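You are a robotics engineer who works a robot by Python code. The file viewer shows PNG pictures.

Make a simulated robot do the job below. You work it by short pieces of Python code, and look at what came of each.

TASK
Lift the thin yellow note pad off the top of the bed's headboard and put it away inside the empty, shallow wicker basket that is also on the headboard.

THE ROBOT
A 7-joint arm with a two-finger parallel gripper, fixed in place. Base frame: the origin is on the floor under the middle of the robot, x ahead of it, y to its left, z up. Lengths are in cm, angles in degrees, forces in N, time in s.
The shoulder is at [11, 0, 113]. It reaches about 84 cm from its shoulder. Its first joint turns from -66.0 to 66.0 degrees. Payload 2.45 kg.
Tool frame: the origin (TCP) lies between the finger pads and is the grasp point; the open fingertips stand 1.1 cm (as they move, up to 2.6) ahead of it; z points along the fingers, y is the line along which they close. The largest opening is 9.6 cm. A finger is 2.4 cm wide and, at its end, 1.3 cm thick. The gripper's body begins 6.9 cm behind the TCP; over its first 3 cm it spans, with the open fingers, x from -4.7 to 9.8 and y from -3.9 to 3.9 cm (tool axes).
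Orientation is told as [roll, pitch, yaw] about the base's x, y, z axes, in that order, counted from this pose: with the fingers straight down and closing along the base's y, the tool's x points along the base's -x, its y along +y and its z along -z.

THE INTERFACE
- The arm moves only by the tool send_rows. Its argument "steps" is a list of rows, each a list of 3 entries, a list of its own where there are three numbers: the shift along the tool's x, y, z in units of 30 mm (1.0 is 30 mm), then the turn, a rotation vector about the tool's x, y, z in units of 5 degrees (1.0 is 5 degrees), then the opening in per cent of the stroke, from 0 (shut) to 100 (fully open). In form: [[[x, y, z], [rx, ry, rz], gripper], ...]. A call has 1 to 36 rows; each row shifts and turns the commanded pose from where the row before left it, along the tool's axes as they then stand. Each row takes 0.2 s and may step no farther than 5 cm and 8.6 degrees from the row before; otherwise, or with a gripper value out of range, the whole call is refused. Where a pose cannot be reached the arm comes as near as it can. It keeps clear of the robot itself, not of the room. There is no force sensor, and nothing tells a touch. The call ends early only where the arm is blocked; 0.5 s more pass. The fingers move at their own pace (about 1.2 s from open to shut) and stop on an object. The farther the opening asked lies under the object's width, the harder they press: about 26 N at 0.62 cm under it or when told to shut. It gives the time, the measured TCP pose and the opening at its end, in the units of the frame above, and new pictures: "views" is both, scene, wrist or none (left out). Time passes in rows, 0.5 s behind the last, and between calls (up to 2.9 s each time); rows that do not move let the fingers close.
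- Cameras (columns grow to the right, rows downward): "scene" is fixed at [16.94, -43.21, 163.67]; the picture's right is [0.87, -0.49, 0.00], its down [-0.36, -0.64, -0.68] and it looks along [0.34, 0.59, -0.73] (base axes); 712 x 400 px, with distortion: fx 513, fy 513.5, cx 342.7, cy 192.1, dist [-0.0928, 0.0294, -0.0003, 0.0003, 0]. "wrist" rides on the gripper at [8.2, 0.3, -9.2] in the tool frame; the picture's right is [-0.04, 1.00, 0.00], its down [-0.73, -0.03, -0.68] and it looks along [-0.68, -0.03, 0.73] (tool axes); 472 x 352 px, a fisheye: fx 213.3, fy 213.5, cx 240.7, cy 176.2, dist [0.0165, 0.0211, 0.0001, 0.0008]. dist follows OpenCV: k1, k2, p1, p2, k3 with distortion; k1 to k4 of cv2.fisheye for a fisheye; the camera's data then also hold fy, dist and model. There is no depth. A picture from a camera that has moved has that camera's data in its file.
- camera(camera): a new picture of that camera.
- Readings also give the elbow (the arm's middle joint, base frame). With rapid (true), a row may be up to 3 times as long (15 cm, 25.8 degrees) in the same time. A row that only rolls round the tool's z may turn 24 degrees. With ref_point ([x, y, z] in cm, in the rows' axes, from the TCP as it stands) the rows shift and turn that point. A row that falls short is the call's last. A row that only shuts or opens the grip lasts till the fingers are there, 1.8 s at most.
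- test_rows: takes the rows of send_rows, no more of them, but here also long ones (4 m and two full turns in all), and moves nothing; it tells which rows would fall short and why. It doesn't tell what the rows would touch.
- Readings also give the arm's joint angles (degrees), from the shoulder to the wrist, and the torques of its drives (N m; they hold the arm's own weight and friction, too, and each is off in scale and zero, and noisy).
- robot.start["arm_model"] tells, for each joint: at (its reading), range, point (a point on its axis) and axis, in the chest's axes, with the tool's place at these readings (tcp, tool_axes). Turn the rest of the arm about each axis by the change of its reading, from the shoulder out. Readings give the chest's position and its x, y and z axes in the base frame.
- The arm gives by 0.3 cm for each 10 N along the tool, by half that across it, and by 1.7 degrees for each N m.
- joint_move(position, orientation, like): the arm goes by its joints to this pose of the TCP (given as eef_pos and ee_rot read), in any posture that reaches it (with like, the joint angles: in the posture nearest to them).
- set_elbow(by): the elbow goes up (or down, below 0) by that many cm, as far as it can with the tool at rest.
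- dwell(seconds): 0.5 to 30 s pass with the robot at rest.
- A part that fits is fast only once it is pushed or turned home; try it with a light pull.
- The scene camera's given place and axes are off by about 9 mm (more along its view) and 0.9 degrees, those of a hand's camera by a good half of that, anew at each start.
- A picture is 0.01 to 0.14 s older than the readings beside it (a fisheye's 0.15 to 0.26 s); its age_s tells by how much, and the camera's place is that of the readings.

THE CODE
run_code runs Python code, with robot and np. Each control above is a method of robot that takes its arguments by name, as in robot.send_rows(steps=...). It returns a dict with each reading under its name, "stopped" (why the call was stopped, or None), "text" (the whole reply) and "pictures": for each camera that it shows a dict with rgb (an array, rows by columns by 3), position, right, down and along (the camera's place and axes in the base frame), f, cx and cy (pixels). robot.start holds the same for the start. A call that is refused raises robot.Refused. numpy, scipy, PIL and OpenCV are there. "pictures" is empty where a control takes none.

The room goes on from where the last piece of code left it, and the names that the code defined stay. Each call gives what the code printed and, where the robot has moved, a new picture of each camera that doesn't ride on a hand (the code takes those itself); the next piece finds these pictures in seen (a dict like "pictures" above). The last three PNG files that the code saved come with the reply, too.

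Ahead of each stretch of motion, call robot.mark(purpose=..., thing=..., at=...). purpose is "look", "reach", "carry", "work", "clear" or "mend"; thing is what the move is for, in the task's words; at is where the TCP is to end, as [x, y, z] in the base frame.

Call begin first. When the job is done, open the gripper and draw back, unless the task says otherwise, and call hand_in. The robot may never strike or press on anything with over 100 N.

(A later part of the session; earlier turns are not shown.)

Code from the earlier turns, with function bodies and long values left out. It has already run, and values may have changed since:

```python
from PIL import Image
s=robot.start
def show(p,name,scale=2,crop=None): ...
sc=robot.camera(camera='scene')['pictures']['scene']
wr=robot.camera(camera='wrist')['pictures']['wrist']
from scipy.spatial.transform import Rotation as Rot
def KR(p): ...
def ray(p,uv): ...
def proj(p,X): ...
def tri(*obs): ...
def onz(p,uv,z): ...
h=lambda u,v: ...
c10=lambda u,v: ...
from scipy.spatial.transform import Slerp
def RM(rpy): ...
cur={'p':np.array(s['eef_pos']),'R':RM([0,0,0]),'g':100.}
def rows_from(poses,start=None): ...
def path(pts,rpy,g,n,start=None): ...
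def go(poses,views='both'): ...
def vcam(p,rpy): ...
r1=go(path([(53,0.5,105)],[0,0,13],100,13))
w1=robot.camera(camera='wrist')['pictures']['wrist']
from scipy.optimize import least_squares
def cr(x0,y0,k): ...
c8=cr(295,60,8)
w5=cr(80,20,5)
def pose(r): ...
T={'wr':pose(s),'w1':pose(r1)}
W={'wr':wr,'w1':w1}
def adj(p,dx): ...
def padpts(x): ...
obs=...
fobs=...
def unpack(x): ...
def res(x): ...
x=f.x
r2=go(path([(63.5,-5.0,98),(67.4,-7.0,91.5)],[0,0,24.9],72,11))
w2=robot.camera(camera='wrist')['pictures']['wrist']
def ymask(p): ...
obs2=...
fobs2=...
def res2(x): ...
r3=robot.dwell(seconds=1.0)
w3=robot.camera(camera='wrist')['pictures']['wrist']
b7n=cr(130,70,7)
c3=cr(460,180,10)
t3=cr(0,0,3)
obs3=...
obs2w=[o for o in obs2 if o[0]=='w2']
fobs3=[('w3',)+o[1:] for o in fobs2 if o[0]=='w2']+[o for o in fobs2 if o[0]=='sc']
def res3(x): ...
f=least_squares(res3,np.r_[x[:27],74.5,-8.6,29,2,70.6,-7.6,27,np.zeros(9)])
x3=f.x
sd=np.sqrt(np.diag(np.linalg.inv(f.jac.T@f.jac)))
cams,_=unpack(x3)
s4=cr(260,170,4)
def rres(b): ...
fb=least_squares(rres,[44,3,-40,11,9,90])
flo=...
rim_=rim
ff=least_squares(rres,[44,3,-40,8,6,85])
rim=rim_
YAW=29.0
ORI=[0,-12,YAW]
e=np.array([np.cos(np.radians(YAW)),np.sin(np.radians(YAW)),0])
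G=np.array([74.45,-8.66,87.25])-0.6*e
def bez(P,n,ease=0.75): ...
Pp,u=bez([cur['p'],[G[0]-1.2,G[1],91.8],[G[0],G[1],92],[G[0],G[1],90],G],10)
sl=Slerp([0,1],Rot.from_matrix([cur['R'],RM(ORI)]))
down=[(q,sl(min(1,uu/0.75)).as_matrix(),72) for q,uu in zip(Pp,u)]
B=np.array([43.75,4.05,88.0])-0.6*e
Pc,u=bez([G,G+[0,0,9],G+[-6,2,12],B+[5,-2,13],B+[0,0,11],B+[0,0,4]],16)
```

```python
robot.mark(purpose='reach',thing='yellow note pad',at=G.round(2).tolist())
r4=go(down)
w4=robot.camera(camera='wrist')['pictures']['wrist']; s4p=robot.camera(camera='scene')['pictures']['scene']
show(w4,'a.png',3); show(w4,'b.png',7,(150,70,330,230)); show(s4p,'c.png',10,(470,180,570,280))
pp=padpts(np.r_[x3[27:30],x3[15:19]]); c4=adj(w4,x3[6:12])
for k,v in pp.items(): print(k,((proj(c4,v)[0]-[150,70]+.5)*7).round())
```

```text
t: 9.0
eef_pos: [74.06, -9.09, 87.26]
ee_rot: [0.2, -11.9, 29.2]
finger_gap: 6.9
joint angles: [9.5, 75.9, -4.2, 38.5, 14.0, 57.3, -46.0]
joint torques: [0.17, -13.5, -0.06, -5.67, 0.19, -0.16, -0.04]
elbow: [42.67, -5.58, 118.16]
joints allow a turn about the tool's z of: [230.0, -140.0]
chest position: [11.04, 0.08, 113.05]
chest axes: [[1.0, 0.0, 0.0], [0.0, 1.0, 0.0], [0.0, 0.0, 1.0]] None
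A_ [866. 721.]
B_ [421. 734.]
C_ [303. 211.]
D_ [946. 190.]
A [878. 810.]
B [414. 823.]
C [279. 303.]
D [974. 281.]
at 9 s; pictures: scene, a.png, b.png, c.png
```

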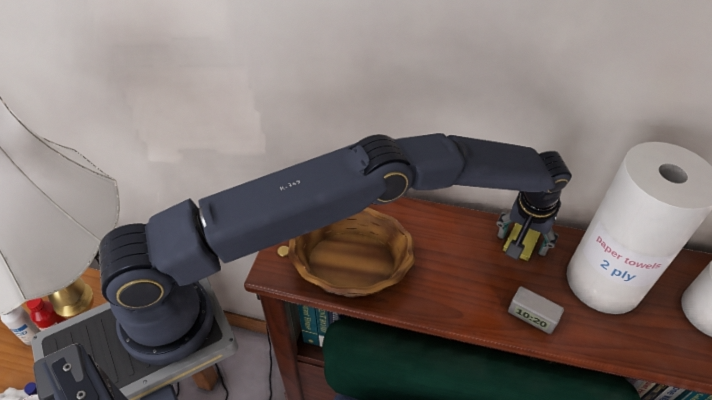

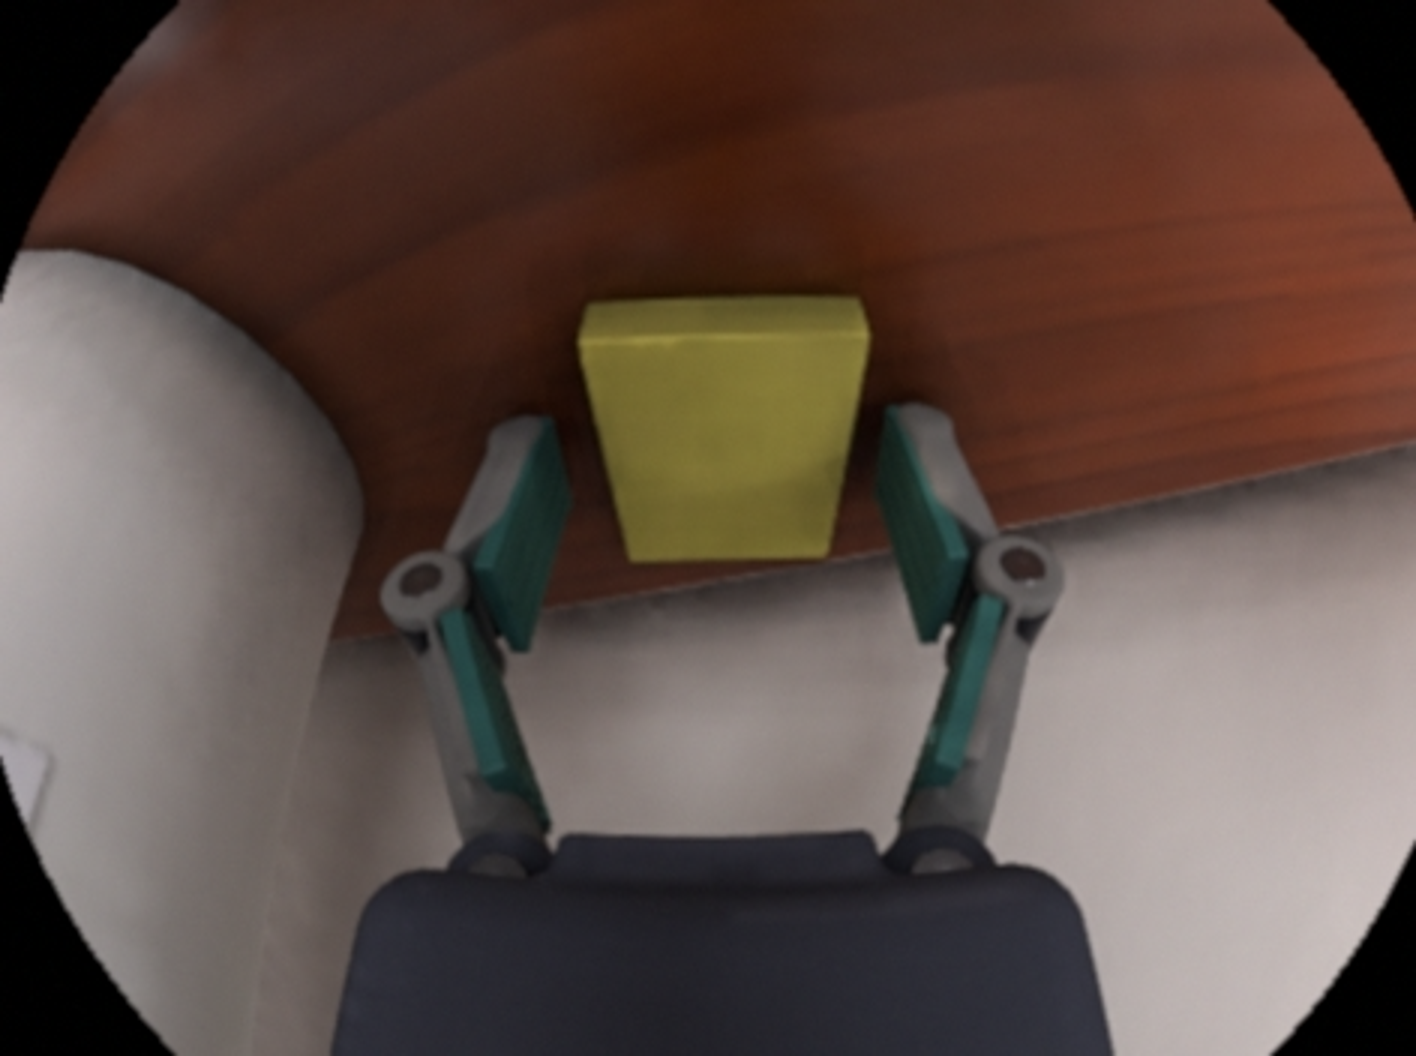

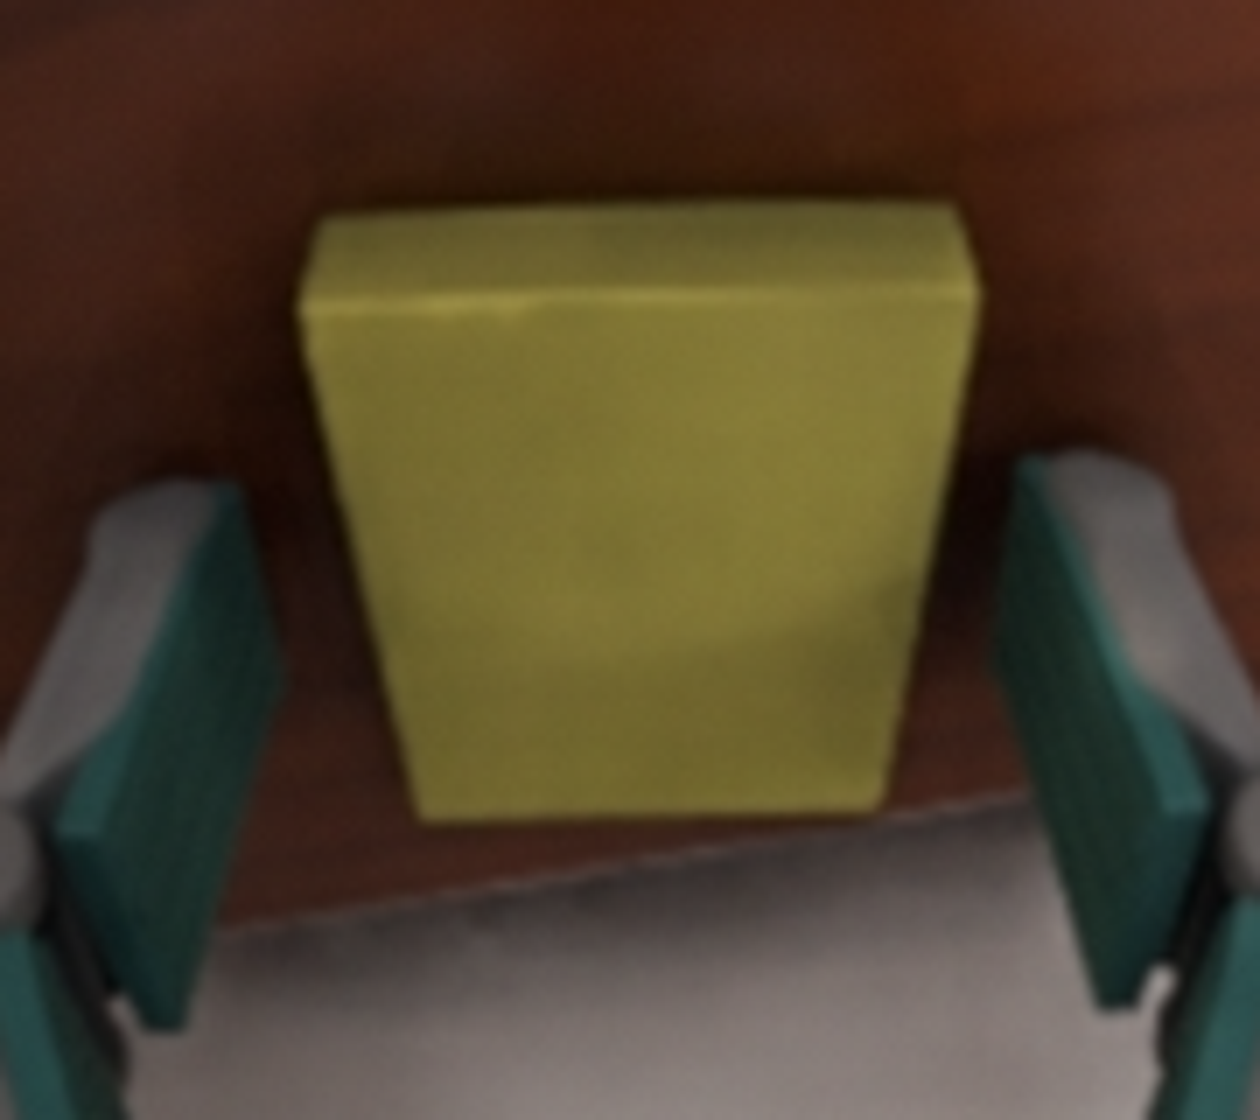

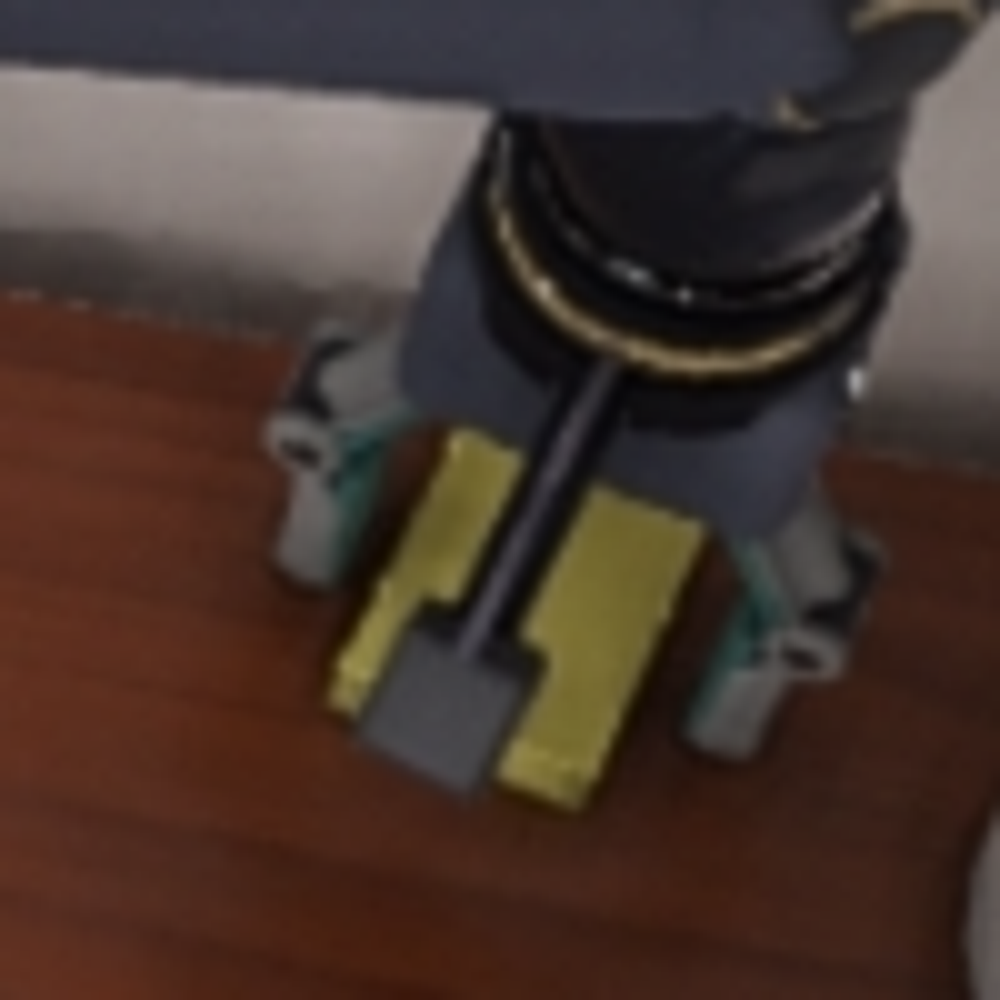

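```python
robot.mark(purpose='reach',thing='yellow note pad',at=G.round(2).tolist())
r5=go([(cur['p'],cur['R'],42)])
w5p=robot.camera(camera='wrist')['pictures']['wrist']
show(w5p,'a.png',7,(150,70,330,230))
```

```text
t: 10.0
eef_pos: [74.04, -9.02, 87.69]
ee_rot: [0.0, -12.0, 29.1]
finger_gap: 5.01
joint angles: [9.4, 75.3, -4.3, 38.9, 14.0, 57.1, -46.0]
joint torques: [0.28, -10.29, -0.62, -4.2, -0.09, -0.35, 0.02]
elbow: [42.59, -5.37, 118.3]
joints allow a turn about the tool's z of: [230.0, -140.0]
chest position: [11.02, 0.08, 113.05]
chest axes: [[1.0, 0.0, 0.0002], [0.0, 1.0, 0.0], [-0.0002, 0.0, 1.0]] None
at 10 s; pictures: scene, a.png
```

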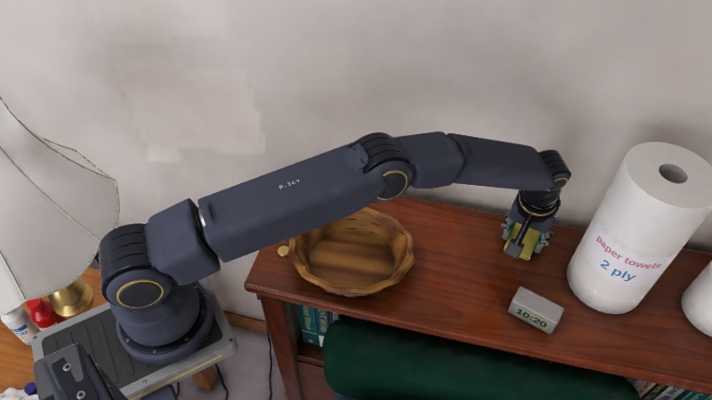

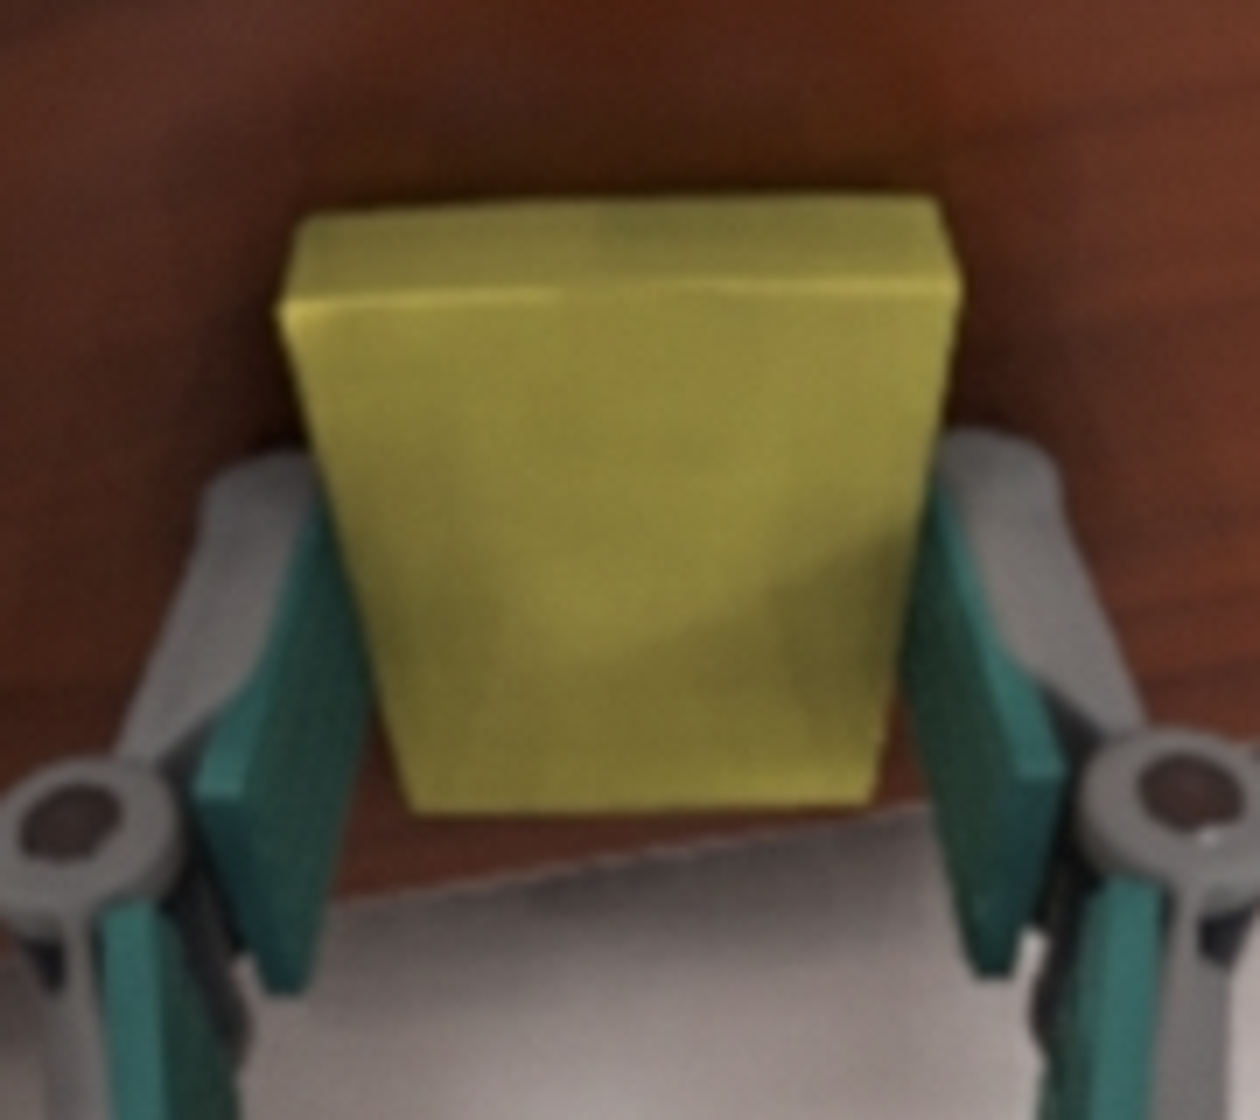

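```python
B=np.array([43.75,4.05,88.2])-0.6*e
H=B+[0,0,4.5]
robot.mark(purpose='carry',thing='yellow note pad',at=H.round(2).tolist())
Pc,u=bez([G,G+[0,0,8],G+[-6,2,11],B+[5,-2,12],B+[0,0,10.5],H],17)
r6=go([(q,RM(ORI),42) for q in Pc])
w6=robot.camera(camera='wrist')['pictures']['wrist']; s6=robot.camera(camera='scene')['pictures']['scene']
show(w6,'a.png',3); show(s6,'b.png',6,(260,150,440,310))
```

```text
t: 13.9
eef_pos: [43.37, 3.69, 92.82]
ee_rot: [0.0, -12.0, 29.1]
finger_gap: 5.01
joint angles: [0.8, 24.8, 4.2, 136.2, 23.0, 9.1, -48.6]
joint torques: [0.04, -6.87, -0.1, -3.05, -0.04, -0.05, 0.07]
elbow: [27.37, 0.13, 140.91]
joints allow a turn about the tool's z of: [270.0, -220.0]
chest position: [11.04, 0.08, 113.05]
chest axes: [[1.0, 0.0, 0.0], [0.0, 1.0, 0.0], [0.0, 0.0, 1.0]] None
at 14 s; pictures: scene, a.png, b.png
```

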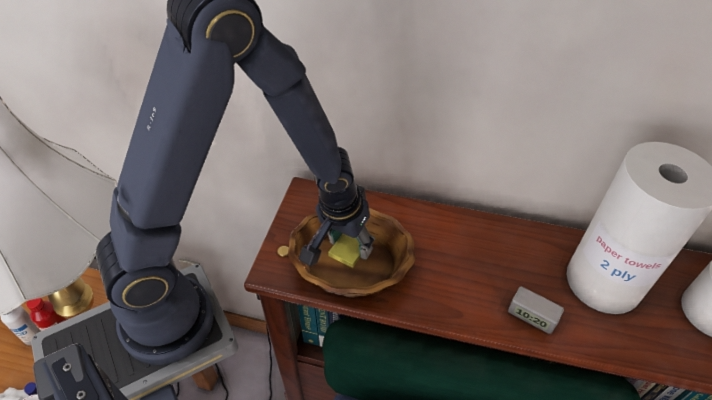

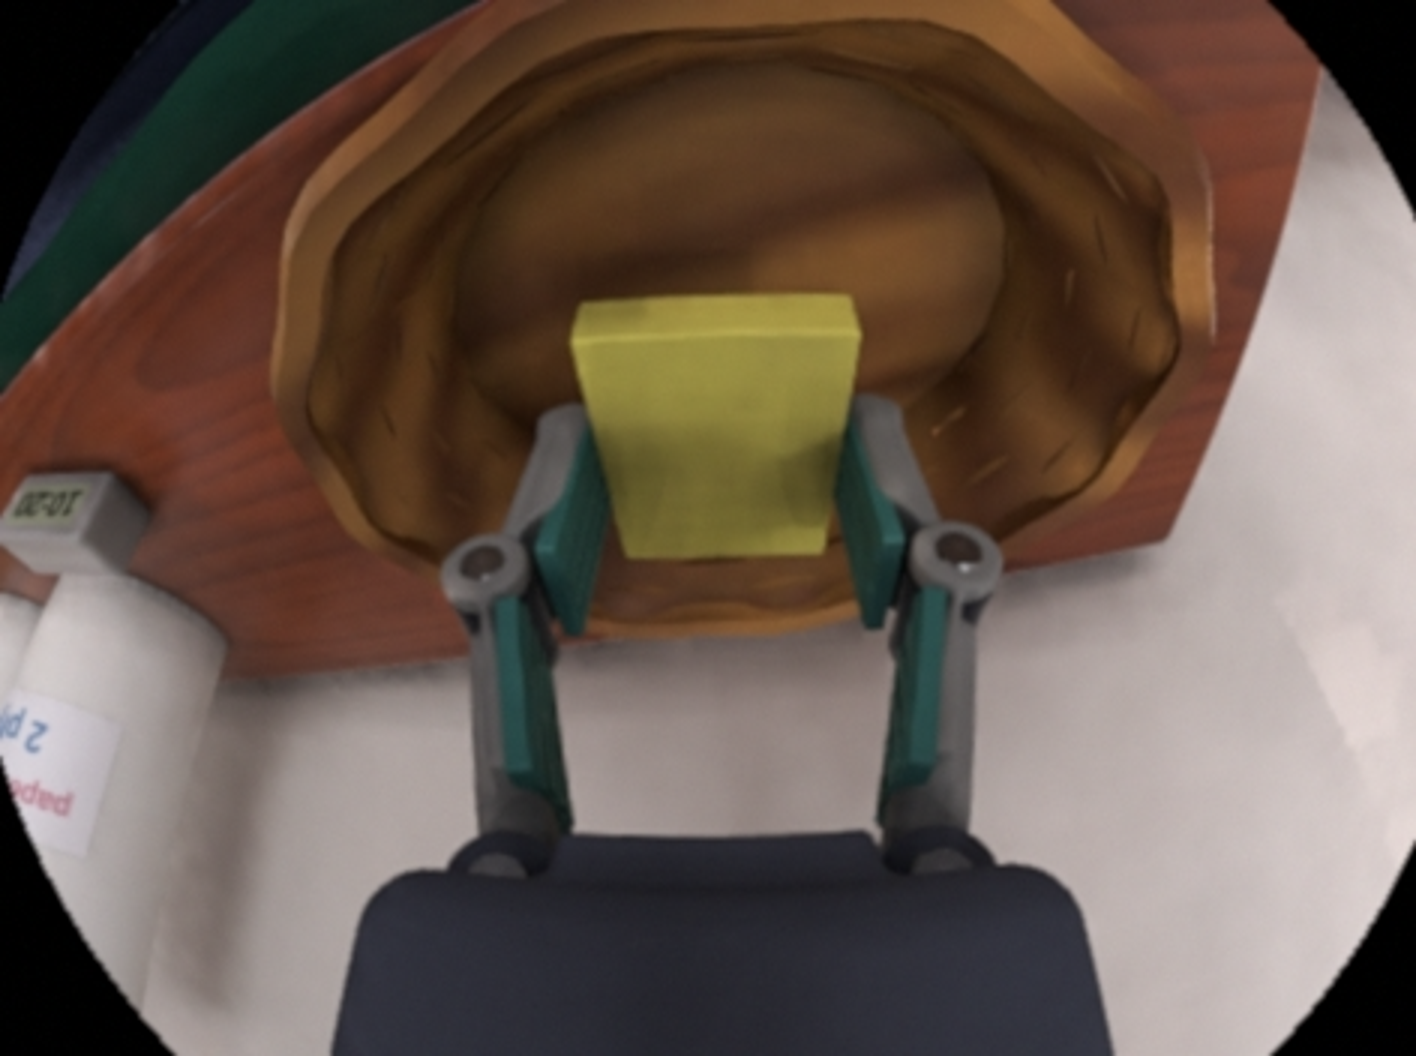

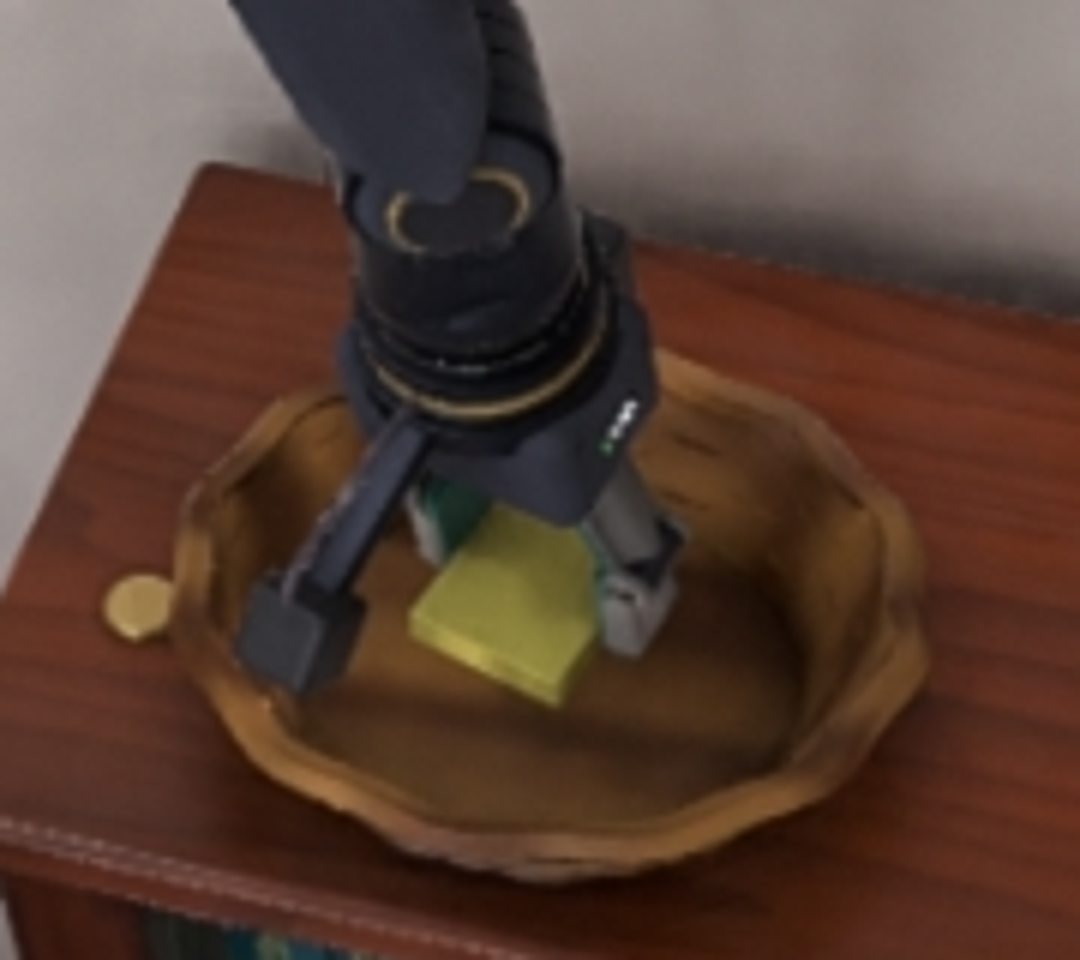

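```python
cams['w6']=adj(w6,x3[6:12])
rim=dict(rim_); rim['w6']=[t3(*q) for q in [(275,380),(287,230),(310,180),(400,85),(1130,85),(1205,165),(1215,330),(1160,430),(1115,495),(350,535),(740,636)]]
fb=least_squares(rres,[44,3,-40,11,9,90]); print('rim',fb.x)
rim=dict(flo); rim['w6']=[t3(*q) for q in [(455,320),(470,220),(530,140),(640,85),(780,62),(900,100),(980,170),(1004,250),(985,330),(925,392),(480,390)]]
ff=least_squares(rres,[44,3,-40,8,6,85]); print('floor',ff.x,ff.fun)
from scipy.ndimage import map_coordinates, gaussian_filter
def ortho(c,xs,ys,z):
    X,Y=np.meshgrid(xs,ys); uv=proj(c,np.c_[X.ravel(),Y.ravel(),np.full(X.size,z)])
    return np.stack([map_coordinates(c['rgb'][...,k].astype(float),[uv[:,1],uv[:,0]],order=1).reshape(X.shape) for k in range(3)],-1)
xs=np.arange(30,58,.07); ys=np.arange(18,-10,-.07)
Image.fromarray(np.vstack([np.hstack([ortho(cams[k],xs,ys,z) for k in ('sc','wr','w1','w6')]) for z in (85,89.8)]).clip(0,170).__mul__(1.5).astype(np.uint8)).save('a.png')
print('BL',tri((cams['wr'],w5(995,520)),(cams['w1'],c8(1017,163)),(cams['w6'],t3(1170,541)),(cams['sc'],h(589,353))))
X,Y=np.meshgrid(xs,ys)
def ncc(a,b,m):
    f=lambda i:(lambda g:gaussian_filter(g,3)-gaussian_filter(g,14))(np.log(i[...,1]+5)-np.log(i[...,0]+5))
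    A,Bb=f(a)[m],f(b)[m]; return np.corrcoef(A,Bb)[0,1]
m=(np.hypot(X-41.5,Y-2.5)<3.2)
for z in np.arange(83.5,86.6,.25):
    o={k:ortho(cams[k],xs,ys,z) for k in ('sc','wr','w6')}
    print(z,[round(ncc(o[a],o[b],m),3) for a,b in [('sc','wr'),('sc','w6'),('wr','w6')]])
```

```text
rim [ 43.76   4.12 -39.07  11.65   9.67  89.81]
floor [ 43.71   4.01 -42.06   8.29   6.34  84.56] [-0.38 -0.28 -0.04 -1.11 -0.13  1.19  0.08 -0.62  0.02  0.69 -0.06  0.79
 -0.13 -1.51 -0.6  -0.7   0.22  0.08  0.21  0.6   0.15  0.17  0.01 -0.24
 -0.1   0.11 -0.13 -0.11 -0.44 -0.4  -0.12  0.59  0.98  0.22]
BL (array([44.41, 30.19, 84.35]), [0.26, 0.06, 0.28, 0.27])
83.5 [np.float64(0.237), np.float64(0.319), np.float64(-0.065)]
83.75 [np.float64(0.349), np.float64(0.275), np.float64(-0.028)]
84.0 [np.float64(0.489), np.float64(0.259), np.float64(0.038)]
84.25 [np.float64(0.628), np.float64(0.264), np.float64(0.119)]
84.5 [np.float64(0.747), np.float64(0.279), np.float64(0.198)]
84.75 [np.float64(0.83), np.float64(0.297), np.float64(0.277)]
85.0 [np.float64(0.849), np.float64(0.312), np.float64(0.359)]
85.25 [np.float64(0.78), np.float64(0.319), np.float64(0.439)]
85.5 [np.float64(0.637), np.float64(0.318), np.float64(0.504)]
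85.75 [np.float64(0.456), np.float64(0.314), np.float64(0.541)]
86.0 [np.float64(0.272), np.float64(0.307), np.float64(0.539)]
86.25 [np.float64(0.106), np.float64(0.301), np.float64(0.503)]
86.5 [np.float64(-0.034), np.float64(0.292), np.float64(0.443)]
at 14 s; pictures: a.png
```

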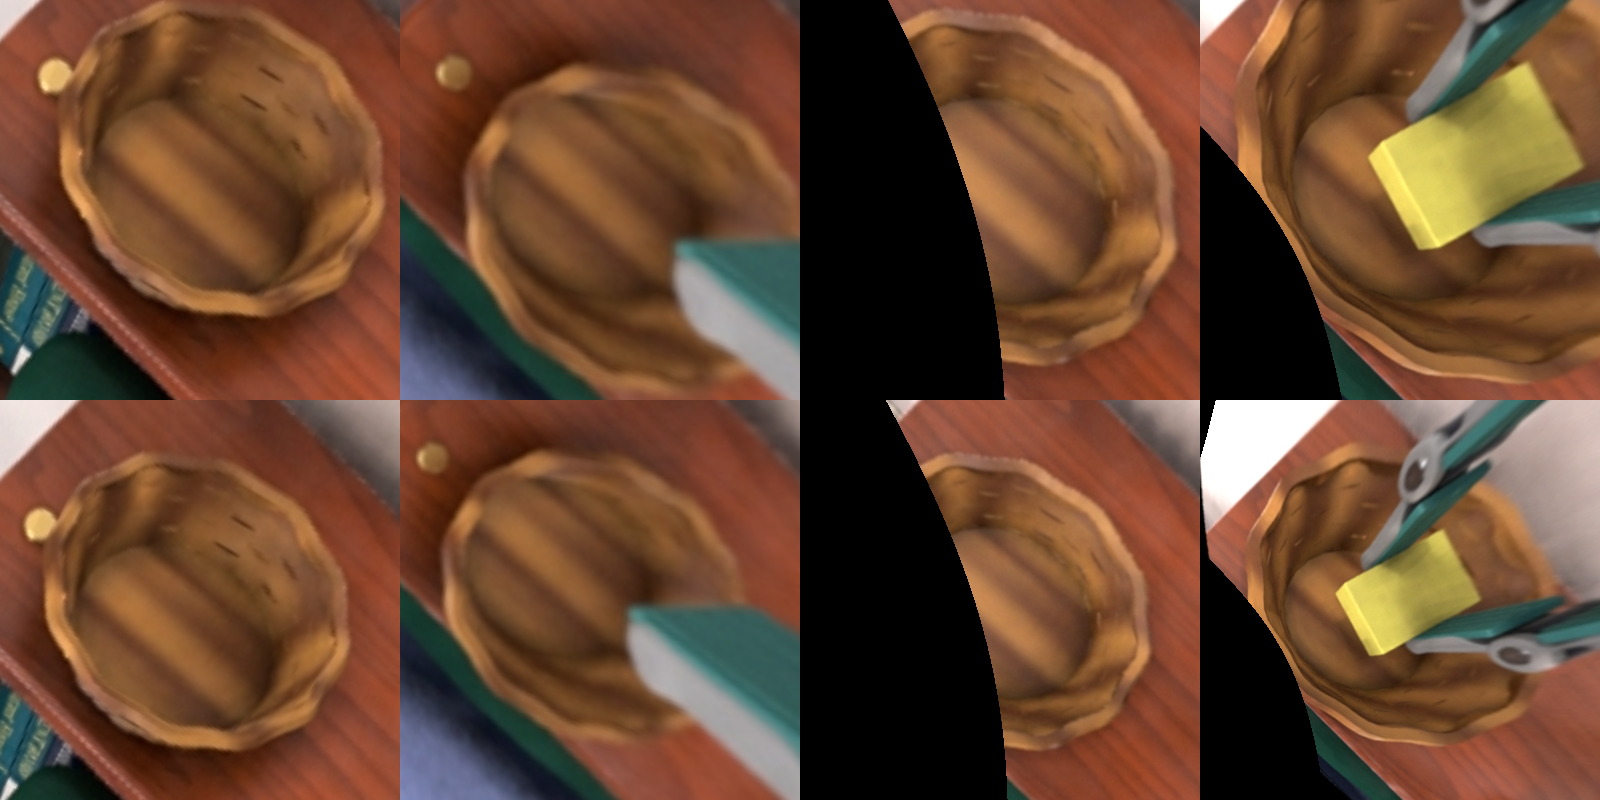

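```python
B=np.array([H[0],H[1],88.0])
robot.mark(purpose='carry',thing='yellow note pad',at=B.round(2).tolist())
r7=go([(np.array([H[0],H[1],z]),RM(ORI),42) for z in (92.1,91.0,89.9,89.0,88.4,88.0)])
w7=robot.camera(camera='wrist')['pictures']['wrist']; s7=robot.camera(camera='scene')['pictures']['scene']
show(w7,'a.png',3); show(s7,'b.png',6,(260,150,440,310))
```

```text
t: 15.3
eef_pos: [43.38, 3.67, 88.12]
ee_rot: [0.0, -12.0, 29.1]
finger_gap: 5.01
joint angles: [5.9, 34.8, 10.1, 135.5, 23.0, -0.7, -50.3]
joint torques: [0.42, -7.32, 1.04, -1.66, -0.06, -0.12, -0.01]
elbow: [31.67, -1.75, 138.04]
joints allow a turn about the tool's z of: [290.0, -310.0]
chest position: [11.04, 0.08, 113.05]
chest axes: [[1.0, 0.0, 0.0], [0.0, 1.0, 0.0], [0.0, 0.0, 1.0]] None
at 15 s; pictures: scene, a.png, b.png
```

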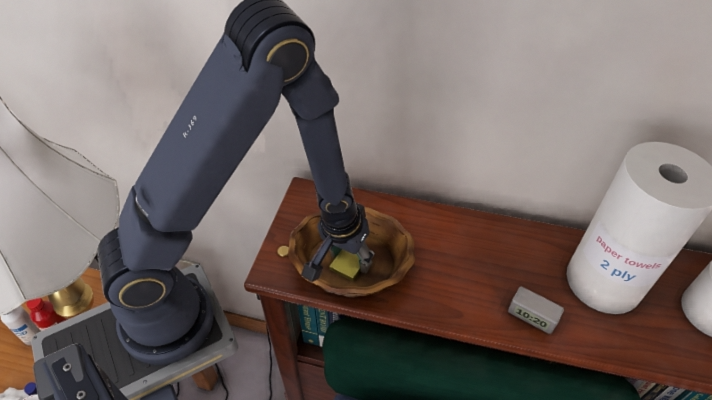

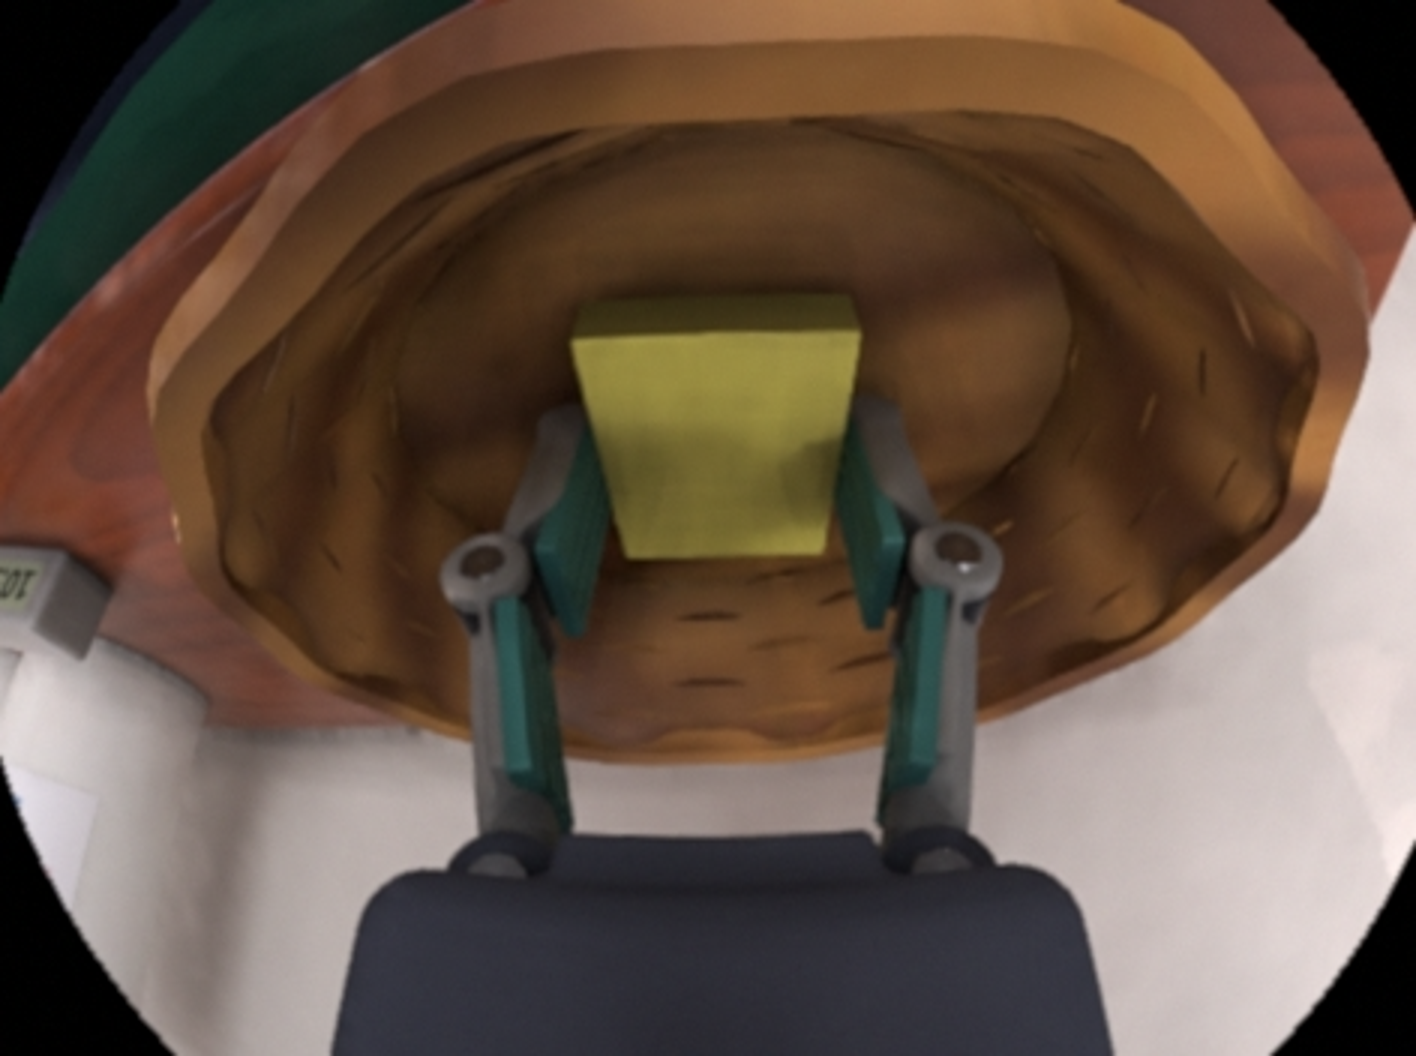

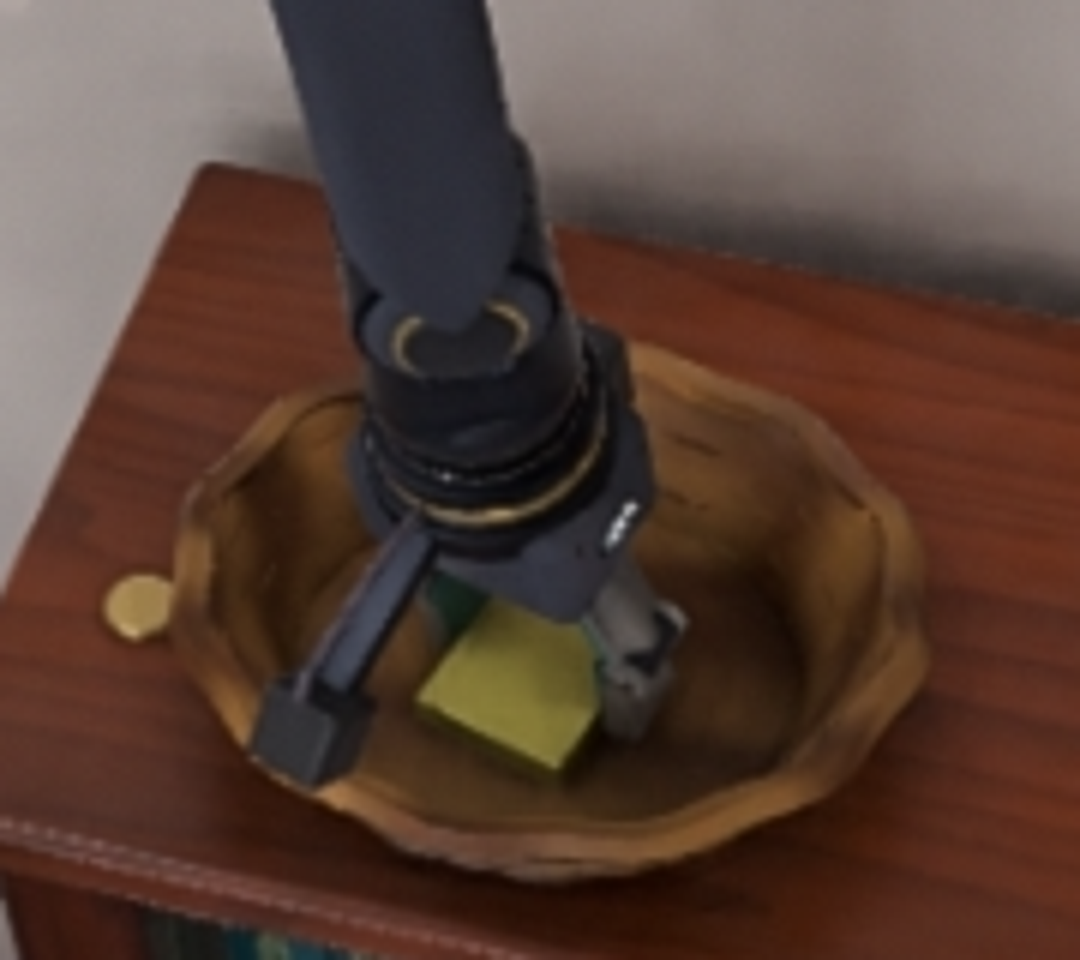

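```python
E=B+np.array([-2.0,-1.0,18])
robot.mark(purpose='clear',thing='yellow note pad',at=E.round(2).tolist())
Pc,u=bez([B,B+[0,0,8],B+[0,0,12],E],9)
r8=go([(B,RM(ORI),70)]+[(q,RM(ORI),70 if q[2]<94 else 100) for q in Pc])
w8=robot.camera(camera='wrist')['pictures']['wrist']; s8p=robot.camera(camera='scene')['pictures']['scene']
show(w8,'a.png',3); show(s8p,'b.png',6,(260,150,440,310))
d=np.abs(s8p['rgb'].astype(int)-sc['rgb'].astype(int)).clip(0,85)*3
Image.fromarray(d.astype(np.uint8)).resize((1424,800)).save('c.png')
```

```text
t: 18.4
eef_pos: [41.41, 2.76, 105.97]
ee_rot: [0.0, -12.1, 29.1]
finger_gap: 9.59
joint angles: [-7.0, -0.2, -5.7, 132.7, 9.2, 37.2, -34.7]
joint torques: [0.19, -4.11, 0.17, -5.2, 0.14, -0.16, 0.03]
elbow: [13.49, 0.08, 145.47]
joints allow a turn about the tool's z of: [200.0, -130.0]
chest position: [11.04, 0.08, 113.05]
chest axes: [[1.0, 0.0, 0.0], [0.0, 1.0, 0.0], [0.0, 0.0, 1.0]] None
at 18 s; pictures: scene, a.png, b.png, c.png
```

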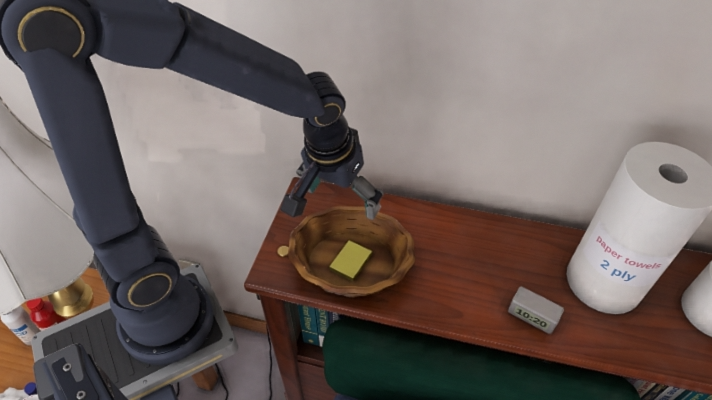

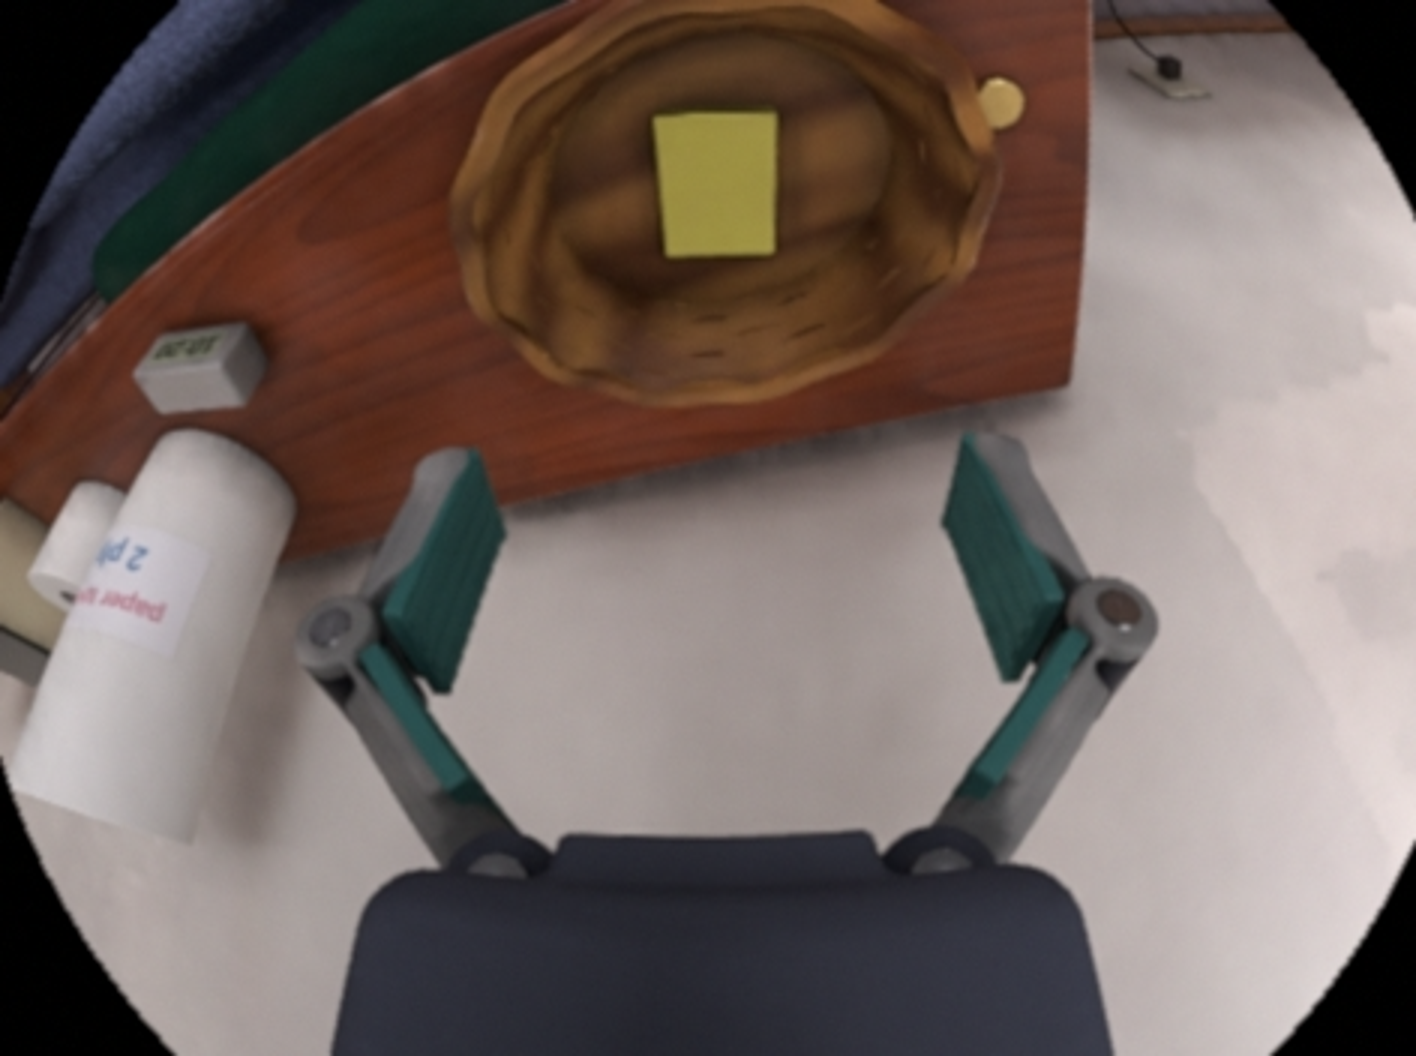

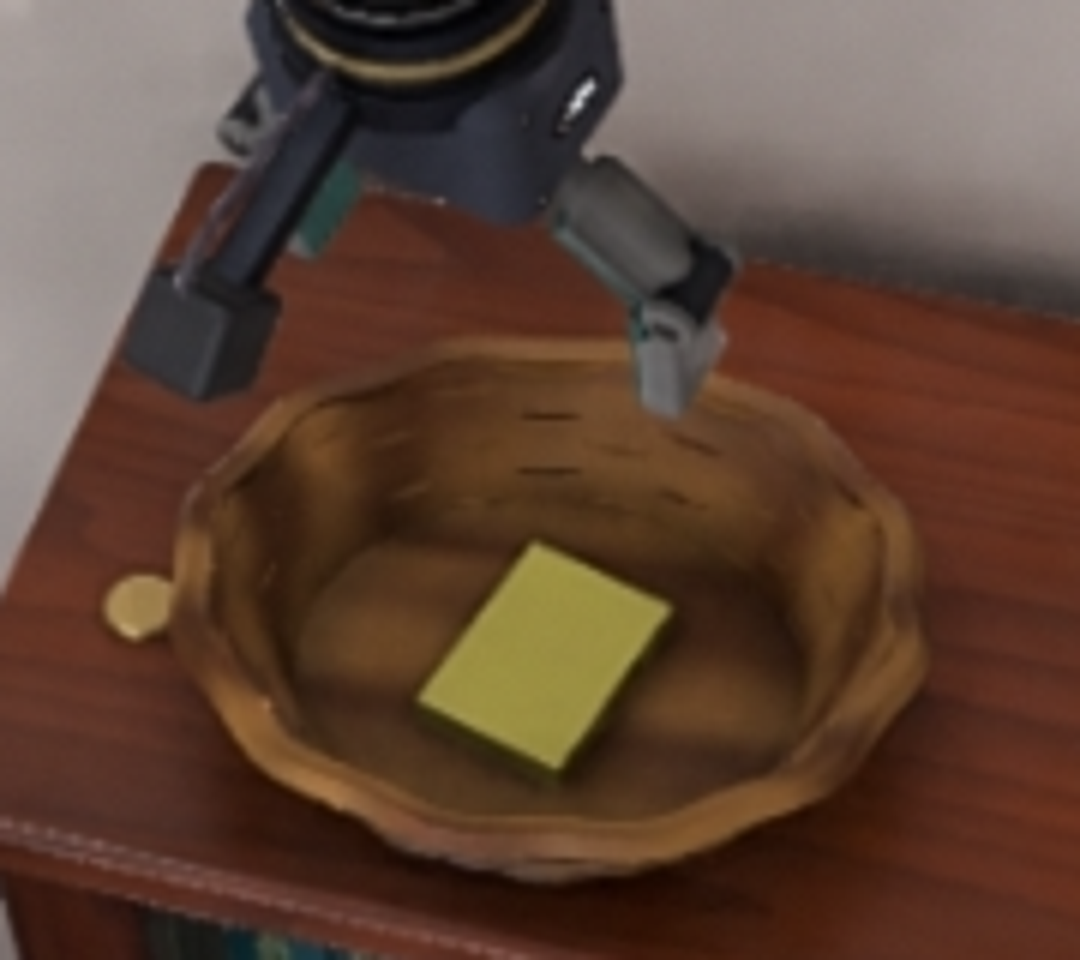

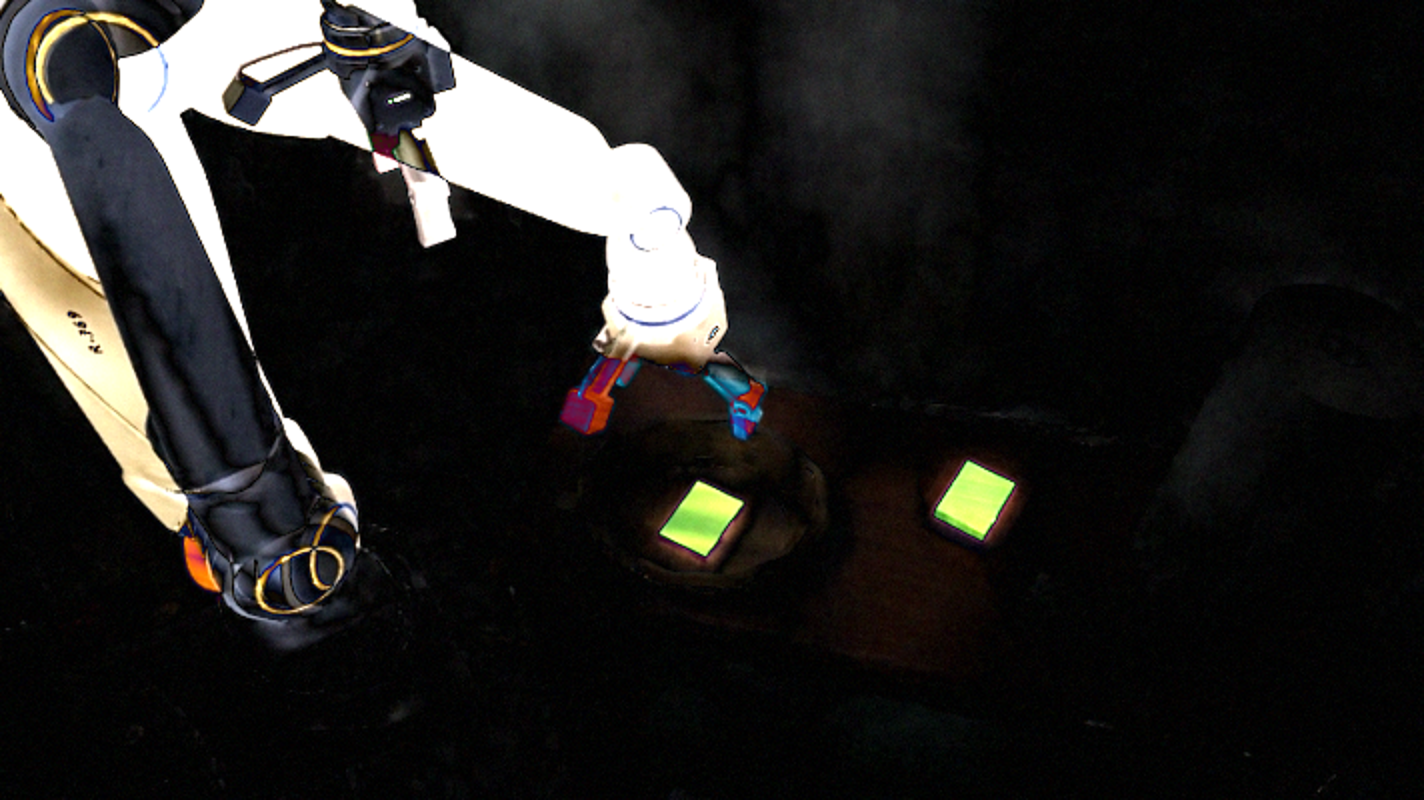

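Request:
hand_in()

```text
Handed in.
```

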